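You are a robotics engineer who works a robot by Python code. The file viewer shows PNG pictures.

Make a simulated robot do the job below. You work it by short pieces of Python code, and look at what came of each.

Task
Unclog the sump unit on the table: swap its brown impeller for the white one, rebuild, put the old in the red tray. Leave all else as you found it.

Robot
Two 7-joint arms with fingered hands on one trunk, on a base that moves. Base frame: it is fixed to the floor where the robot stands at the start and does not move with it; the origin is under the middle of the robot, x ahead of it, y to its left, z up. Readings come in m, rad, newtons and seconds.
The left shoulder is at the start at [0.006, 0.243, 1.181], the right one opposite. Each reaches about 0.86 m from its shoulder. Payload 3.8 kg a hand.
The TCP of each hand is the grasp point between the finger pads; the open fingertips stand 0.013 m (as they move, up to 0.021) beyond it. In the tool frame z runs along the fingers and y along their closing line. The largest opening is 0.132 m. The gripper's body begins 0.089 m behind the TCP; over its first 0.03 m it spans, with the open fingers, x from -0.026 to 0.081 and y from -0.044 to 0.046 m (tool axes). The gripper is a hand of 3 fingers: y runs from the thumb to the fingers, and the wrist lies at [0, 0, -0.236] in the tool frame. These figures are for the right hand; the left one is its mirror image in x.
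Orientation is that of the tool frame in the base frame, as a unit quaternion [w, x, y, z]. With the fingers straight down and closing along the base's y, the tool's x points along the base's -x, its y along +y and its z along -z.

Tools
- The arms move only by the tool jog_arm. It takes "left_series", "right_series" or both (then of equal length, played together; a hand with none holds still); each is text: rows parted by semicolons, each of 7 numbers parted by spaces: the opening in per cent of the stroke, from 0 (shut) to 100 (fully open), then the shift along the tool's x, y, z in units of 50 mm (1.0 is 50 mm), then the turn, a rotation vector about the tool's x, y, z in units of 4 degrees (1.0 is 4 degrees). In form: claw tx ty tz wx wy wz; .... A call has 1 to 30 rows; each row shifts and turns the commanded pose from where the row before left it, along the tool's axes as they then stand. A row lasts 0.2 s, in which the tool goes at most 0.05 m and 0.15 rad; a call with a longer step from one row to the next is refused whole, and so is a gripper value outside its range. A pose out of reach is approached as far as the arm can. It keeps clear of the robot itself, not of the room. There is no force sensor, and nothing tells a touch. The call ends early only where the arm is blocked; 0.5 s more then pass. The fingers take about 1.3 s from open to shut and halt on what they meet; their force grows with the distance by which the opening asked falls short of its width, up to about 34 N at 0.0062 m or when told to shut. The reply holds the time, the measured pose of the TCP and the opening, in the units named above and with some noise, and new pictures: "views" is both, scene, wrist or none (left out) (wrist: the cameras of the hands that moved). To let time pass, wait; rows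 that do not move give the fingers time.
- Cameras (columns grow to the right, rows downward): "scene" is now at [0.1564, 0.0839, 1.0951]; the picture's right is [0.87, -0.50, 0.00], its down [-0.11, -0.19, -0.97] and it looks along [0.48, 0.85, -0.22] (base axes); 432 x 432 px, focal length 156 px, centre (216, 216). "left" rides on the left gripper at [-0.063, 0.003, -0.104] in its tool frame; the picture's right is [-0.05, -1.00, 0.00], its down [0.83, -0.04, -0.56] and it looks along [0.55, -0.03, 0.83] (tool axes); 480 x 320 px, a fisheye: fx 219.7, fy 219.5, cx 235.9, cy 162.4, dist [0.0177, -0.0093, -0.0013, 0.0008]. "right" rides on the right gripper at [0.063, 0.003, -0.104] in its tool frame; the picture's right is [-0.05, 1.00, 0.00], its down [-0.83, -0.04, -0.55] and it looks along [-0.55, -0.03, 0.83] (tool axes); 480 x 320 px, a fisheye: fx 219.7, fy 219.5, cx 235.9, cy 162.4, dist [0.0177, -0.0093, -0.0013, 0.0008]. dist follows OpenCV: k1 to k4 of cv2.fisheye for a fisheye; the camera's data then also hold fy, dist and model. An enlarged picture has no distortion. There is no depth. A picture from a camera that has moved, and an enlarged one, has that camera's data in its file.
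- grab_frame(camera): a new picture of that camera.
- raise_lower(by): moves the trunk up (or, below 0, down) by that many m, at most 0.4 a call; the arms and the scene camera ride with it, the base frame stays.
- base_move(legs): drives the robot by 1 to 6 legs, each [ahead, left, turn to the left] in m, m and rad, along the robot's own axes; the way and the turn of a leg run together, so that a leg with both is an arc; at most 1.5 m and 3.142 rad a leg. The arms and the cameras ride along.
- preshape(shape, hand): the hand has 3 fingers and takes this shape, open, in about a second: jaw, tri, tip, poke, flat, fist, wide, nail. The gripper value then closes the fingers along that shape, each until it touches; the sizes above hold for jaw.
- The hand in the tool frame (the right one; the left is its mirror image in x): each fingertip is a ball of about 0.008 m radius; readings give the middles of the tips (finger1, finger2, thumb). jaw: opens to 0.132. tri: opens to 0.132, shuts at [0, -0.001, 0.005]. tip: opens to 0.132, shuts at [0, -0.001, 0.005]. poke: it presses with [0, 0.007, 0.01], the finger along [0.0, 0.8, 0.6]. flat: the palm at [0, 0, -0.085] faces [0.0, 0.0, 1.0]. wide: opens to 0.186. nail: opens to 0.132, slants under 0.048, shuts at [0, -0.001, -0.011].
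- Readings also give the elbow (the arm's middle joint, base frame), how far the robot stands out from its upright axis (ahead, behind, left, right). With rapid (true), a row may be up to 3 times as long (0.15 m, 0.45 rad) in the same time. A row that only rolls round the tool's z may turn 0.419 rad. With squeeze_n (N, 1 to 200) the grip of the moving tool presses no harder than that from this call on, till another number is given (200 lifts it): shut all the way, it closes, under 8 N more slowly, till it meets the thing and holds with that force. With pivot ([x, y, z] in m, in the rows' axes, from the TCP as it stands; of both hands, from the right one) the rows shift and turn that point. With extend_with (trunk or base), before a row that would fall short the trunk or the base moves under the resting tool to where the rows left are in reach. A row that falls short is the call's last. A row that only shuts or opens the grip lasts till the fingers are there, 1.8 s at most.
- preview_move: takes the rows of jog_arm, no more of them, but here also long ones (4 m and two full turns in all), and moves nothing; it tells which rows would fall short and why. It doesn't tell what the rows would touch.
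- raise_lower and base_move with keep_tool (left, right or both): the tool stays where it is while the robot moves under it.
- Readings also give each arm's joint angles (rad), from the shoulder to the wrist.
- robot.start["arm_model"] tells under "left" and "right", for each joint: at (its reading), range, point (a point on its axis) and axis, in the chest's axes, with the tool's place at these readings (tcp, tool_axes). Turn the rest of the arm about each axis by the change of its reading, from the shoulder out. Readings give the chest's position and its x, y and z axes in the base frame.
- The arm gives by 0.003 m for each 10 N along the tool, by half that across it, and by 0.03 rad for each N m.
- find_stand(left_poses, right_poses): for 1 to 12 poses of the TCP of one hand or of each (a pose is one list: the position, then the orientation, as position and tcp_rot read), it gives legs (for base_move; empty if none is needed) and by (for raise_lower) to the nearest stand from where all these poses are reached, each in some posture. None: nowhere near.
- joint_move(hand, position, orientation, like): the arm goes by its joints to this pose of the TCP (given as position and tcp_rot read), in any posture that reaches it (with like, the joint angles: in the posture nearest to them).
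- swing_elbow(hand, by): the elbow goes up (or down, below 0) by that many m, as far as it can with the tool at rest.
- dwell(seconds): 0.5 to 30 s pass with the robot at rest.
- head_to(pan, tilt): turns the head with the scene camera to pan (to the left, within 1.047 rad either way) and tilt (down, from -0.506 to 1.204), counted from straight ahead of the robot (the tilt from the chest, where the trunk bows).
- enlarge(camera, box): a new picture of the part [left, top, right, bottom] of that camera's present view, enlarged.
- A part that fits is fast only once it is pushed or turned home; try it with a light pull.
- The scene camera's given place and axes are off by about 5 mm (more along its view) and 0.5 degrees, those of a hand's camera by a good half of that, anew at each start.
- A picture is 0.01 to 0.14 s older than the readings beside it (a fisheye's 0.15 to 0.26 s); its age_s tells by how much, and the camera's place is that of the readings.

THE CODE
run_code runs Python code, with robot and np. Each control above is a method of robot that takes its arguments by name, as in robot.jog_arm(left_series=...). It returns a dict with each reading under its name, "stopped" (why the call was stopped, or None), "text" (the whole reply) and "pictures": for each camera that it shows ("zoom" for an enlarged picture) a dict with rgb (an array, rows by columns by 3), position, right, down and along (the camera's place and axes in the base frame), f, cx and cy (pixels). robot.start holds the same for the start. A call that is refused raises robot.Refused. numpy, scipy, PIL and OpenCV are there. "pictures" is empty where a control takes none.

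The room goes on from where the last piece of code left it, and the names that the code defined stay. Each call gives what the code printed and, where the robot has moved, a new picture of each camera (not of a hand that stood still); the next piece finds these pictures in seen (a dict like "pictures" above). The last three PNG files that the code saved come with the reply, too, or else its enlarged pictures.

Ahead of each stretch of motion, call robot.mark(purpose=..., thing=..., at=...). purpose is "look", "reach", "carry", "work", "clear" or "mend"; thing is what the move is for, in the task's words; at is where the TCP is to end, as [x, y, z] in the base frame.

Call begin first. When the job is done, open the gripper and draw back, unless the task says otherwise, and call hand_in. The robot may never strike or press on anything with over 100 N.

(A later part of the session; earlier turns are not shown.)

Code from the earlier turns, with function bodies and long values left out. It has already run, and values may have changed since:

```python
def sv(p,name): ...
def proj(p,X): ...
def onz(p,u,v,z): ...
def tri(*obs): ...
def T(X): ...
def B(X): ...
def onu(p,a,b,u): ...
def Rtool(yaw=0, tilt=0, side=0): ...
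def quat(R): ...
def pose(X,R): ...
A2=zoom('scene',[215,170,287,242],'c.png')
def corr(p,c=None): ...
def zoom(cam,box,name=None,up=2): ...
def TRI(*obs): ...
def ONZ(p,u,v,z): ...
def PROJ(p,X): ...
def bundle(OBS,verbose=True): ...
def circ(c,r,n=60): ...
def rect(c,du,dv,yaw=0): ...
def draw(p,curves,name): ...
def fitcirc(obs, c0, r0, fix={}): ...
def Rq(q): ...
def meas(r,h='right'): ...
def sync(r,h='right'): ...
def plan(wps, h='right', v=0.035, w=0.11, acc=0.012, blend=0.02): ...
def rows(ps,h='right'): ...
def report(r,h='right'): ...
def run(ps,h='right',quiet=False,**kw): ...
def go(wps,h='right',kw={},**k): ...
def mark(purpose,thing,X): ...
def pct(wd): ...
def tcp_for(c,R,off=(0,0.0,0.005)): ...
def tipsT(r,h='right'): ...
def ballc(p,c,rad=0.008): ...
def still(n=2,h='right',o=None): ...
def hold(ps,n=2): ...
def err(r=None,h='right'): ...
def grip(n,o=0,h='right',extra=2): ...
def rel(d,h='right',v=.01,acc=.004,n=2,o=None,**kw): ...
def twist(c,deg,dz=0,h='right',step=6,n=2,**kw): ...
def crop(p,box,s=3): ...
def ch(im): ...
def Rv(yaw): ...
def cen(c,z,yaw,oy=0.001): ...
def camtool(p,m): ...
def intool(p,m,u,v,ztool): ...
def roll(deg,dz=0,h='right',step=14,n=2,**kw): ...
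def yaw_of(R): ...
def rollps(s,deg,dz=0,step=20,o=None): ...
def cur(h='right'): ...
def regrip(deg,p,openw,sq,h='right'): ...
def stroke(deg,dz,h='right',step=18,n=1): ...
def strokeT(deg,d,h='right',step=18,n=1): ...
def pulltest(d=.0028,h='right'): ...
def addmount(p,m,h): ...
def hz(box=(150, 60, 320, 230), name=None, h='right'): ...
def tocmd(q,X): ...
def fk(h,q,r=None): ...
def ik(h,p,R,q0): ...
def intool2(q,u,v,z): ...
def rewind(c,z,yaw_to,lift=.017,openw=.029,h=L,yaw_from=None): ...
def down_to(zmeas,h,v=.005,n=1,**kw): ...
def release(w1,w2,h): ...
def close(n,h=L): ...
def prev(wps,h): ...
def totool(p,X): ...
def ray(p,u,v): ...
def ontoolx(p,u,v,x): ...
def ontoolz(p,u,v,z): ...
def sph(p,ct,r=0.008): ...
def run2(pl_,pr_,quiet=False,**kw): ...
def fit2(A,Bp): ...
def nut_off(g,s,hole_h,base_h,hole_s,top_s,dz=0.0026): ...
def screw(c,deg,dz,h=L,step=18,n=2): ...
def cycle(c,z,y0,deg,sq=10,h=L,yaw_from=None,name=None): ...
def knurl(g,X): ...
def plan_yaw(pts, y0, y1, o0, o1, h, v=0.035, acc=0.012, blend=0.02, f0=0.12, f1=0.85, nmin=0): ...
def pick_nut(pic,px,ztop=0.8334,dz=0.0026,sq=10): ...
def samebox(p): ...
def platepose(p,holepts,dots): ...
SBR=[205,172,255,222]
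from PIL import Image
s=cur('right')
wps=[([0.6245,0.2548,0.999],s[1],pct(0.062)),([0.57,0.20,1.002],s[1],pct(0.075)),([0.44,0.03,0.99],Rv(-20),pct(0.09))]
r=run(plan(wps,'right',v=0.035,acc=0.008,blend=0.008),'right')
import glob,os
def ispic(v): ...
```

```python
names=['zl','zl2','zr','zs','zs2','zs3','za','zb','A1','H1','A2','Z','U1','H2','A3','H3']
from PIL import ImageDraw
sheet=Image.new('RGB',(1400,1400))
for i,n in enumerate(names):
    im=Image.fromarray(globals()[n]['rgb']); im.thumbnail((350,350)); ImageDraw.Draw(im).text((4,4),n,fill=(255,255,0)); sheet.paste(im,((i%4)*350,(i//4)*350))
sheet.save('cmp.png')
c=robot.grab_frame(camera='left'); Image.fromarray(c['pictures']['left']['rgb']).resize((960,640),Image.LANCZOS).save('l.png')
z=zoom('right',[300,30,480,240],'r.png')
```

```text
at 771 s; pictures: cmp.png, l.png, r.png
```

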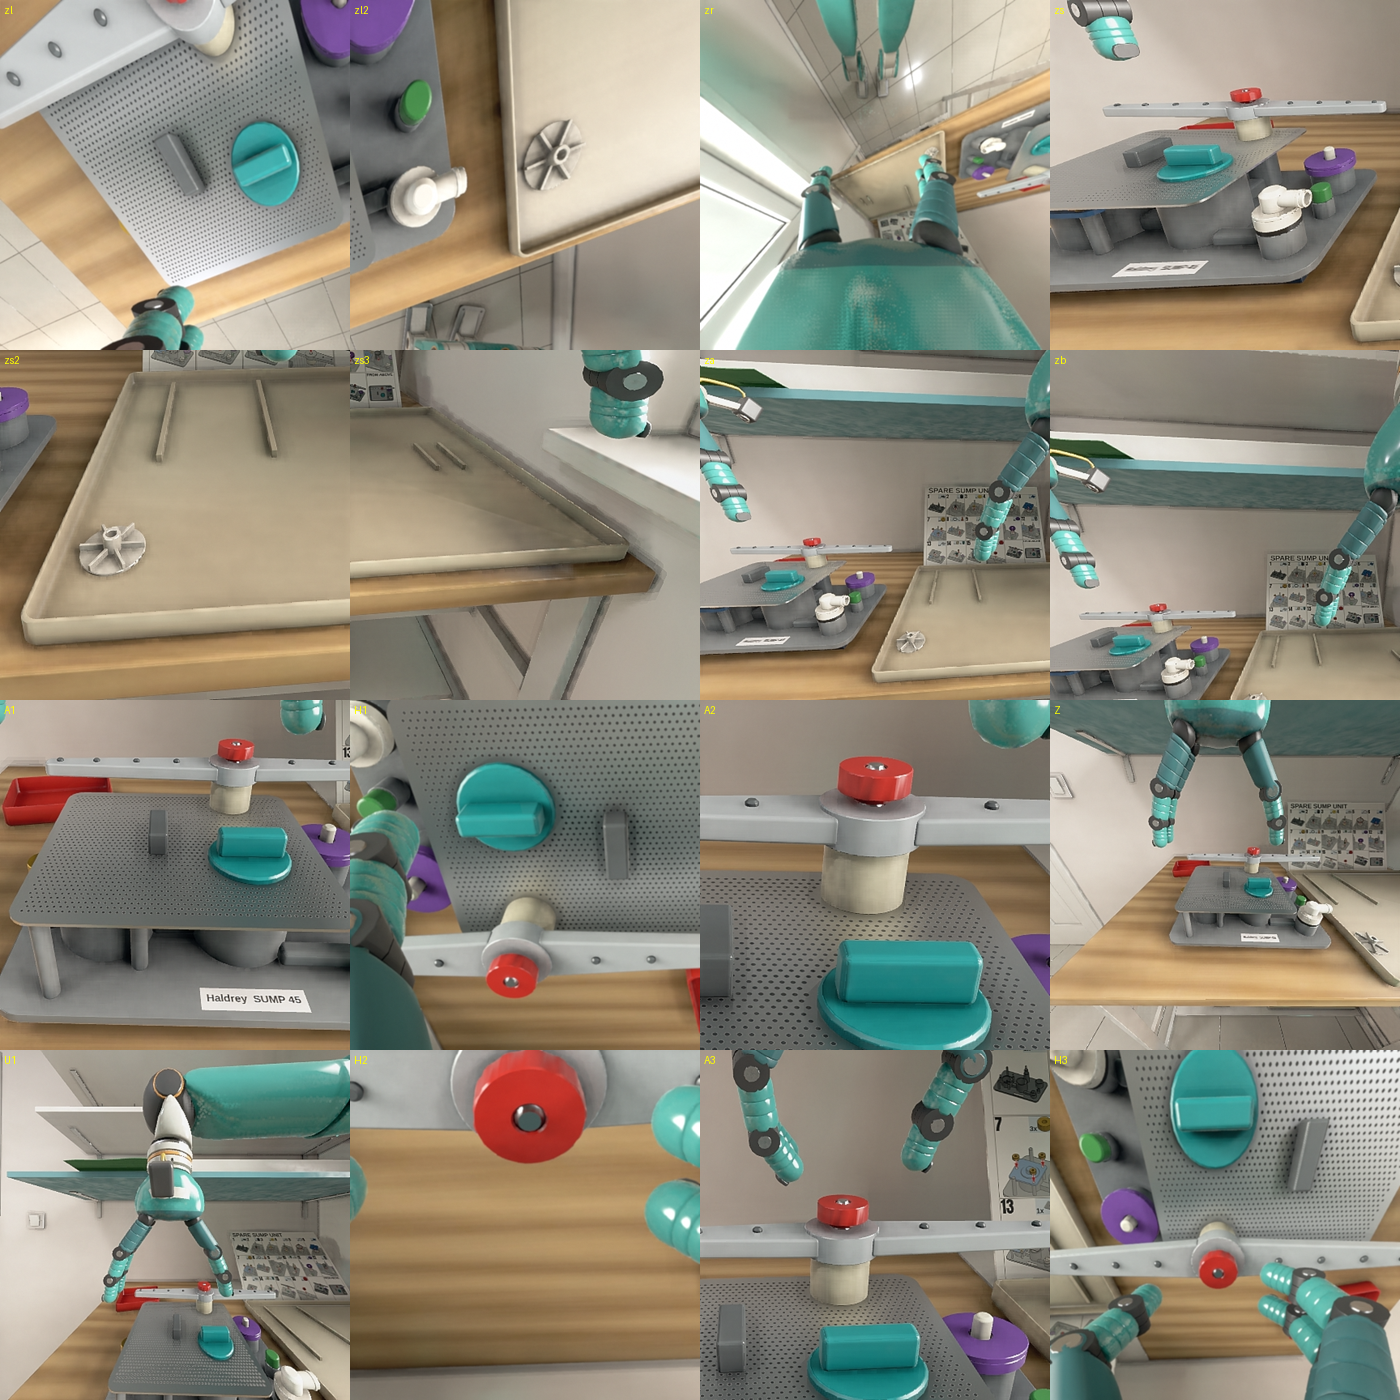

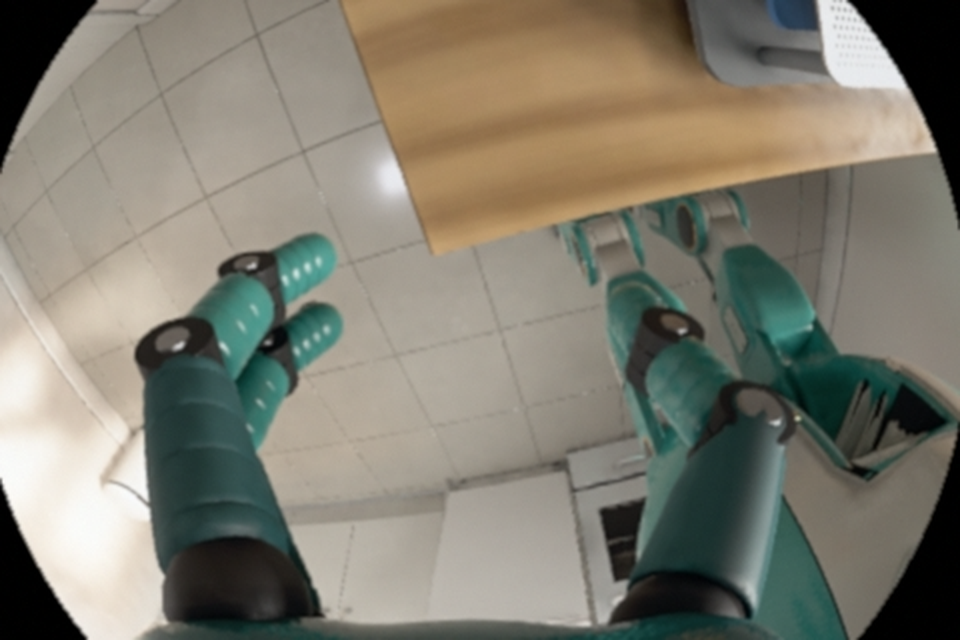

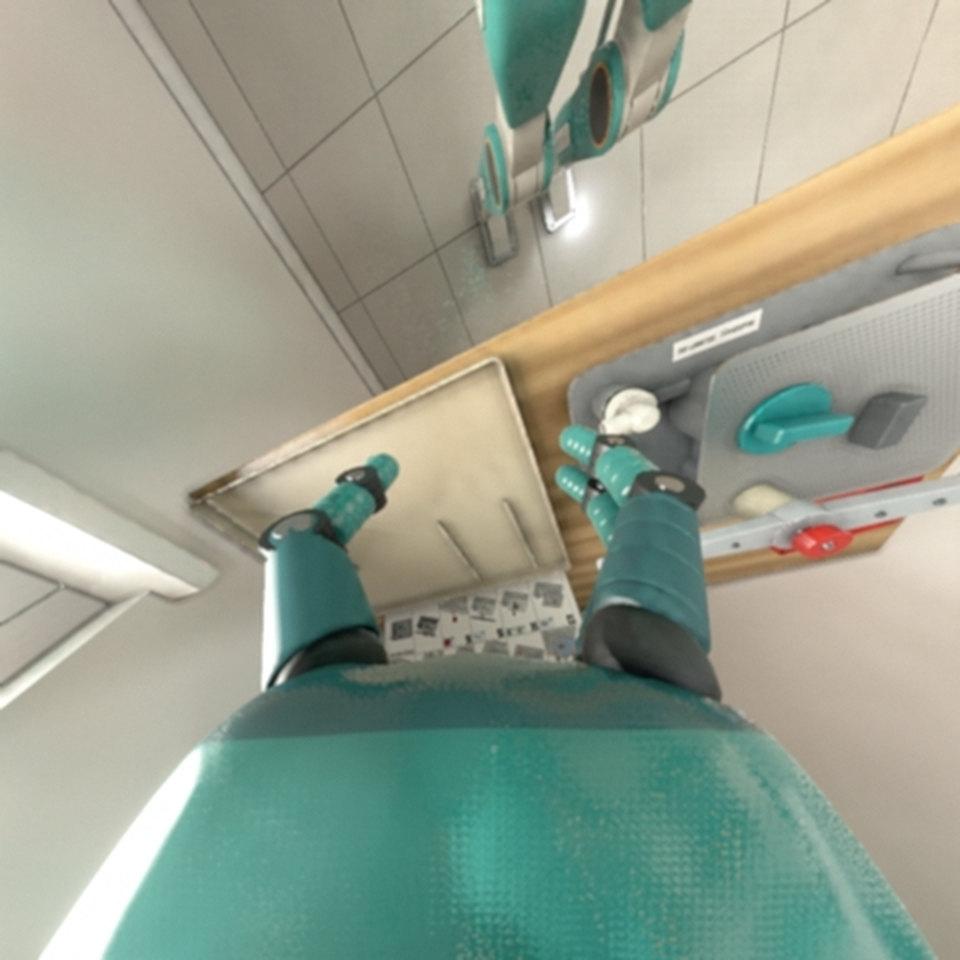

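```python
now=zoom('scene',[200,180,270,250])
print(A2['rgb'].shape,A2['f'],T(A2['position']),now['f'],T(now['position']))
def crop(p,X,half=0.022):
    d=B(X)-np.array(p['position']); z=d@np.array(p['along']); x=p['cx']+p['f']*(d@np.array(p['right']))/z; y=p['cy']+p['f']*(d@np.array(p['down']))/z
    r=p['f']*half/z; return Image.fromarray(p['rgb']).crop((int(x-r),int(y-r),int(x+r),int(y+r))).resize((700,700),Image.LANCZOS)
sheet=Image.new('RGB',(1400,700)); X=[0.6245,0.2524,0.967]
sheet.paste(crop(A2,X),(0,0)); sheet.paste(crop(now,X),(700,0)); sheet.save('cmp.png')
```

```text
(864, 864, 3) 1878.6 [0.3218 0.3236 1.0688] 1932.2 [0.3223 0.314  1.0736]
at 771 s; pictures: cmp.png
```

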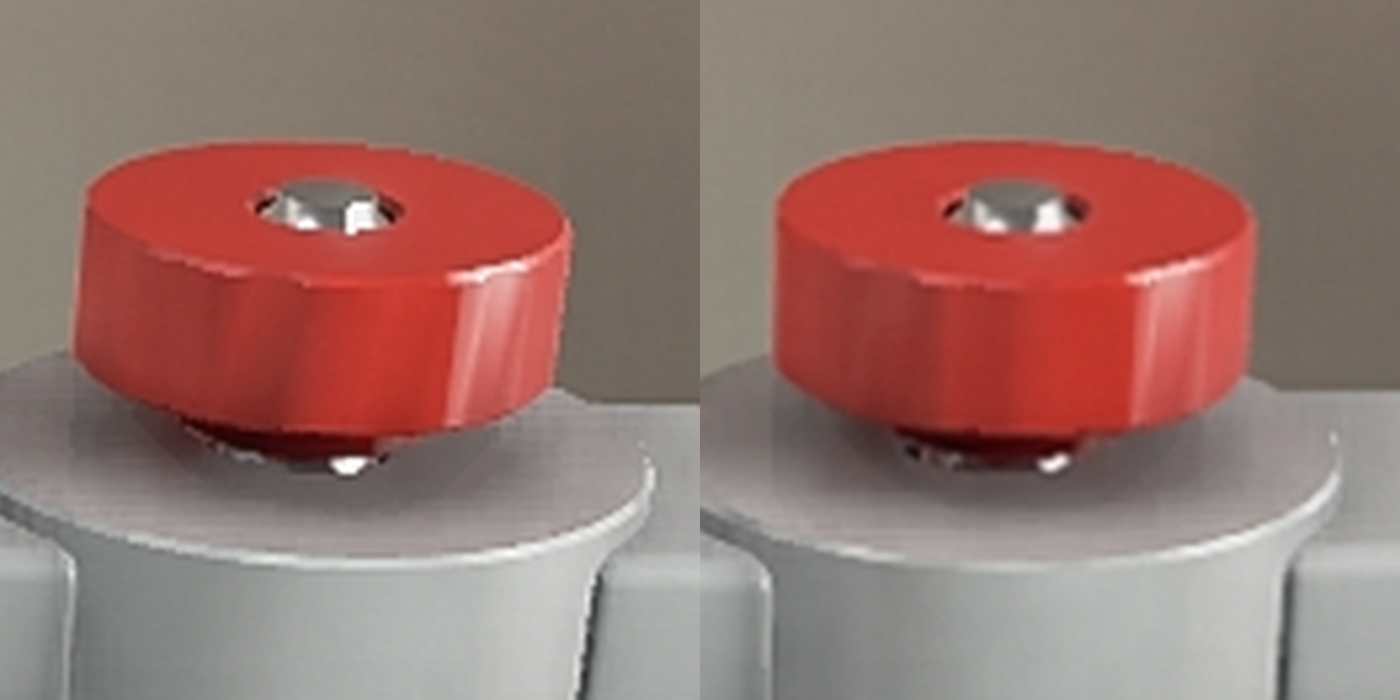

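Request:
hand_in()

```text
Handed in.
```

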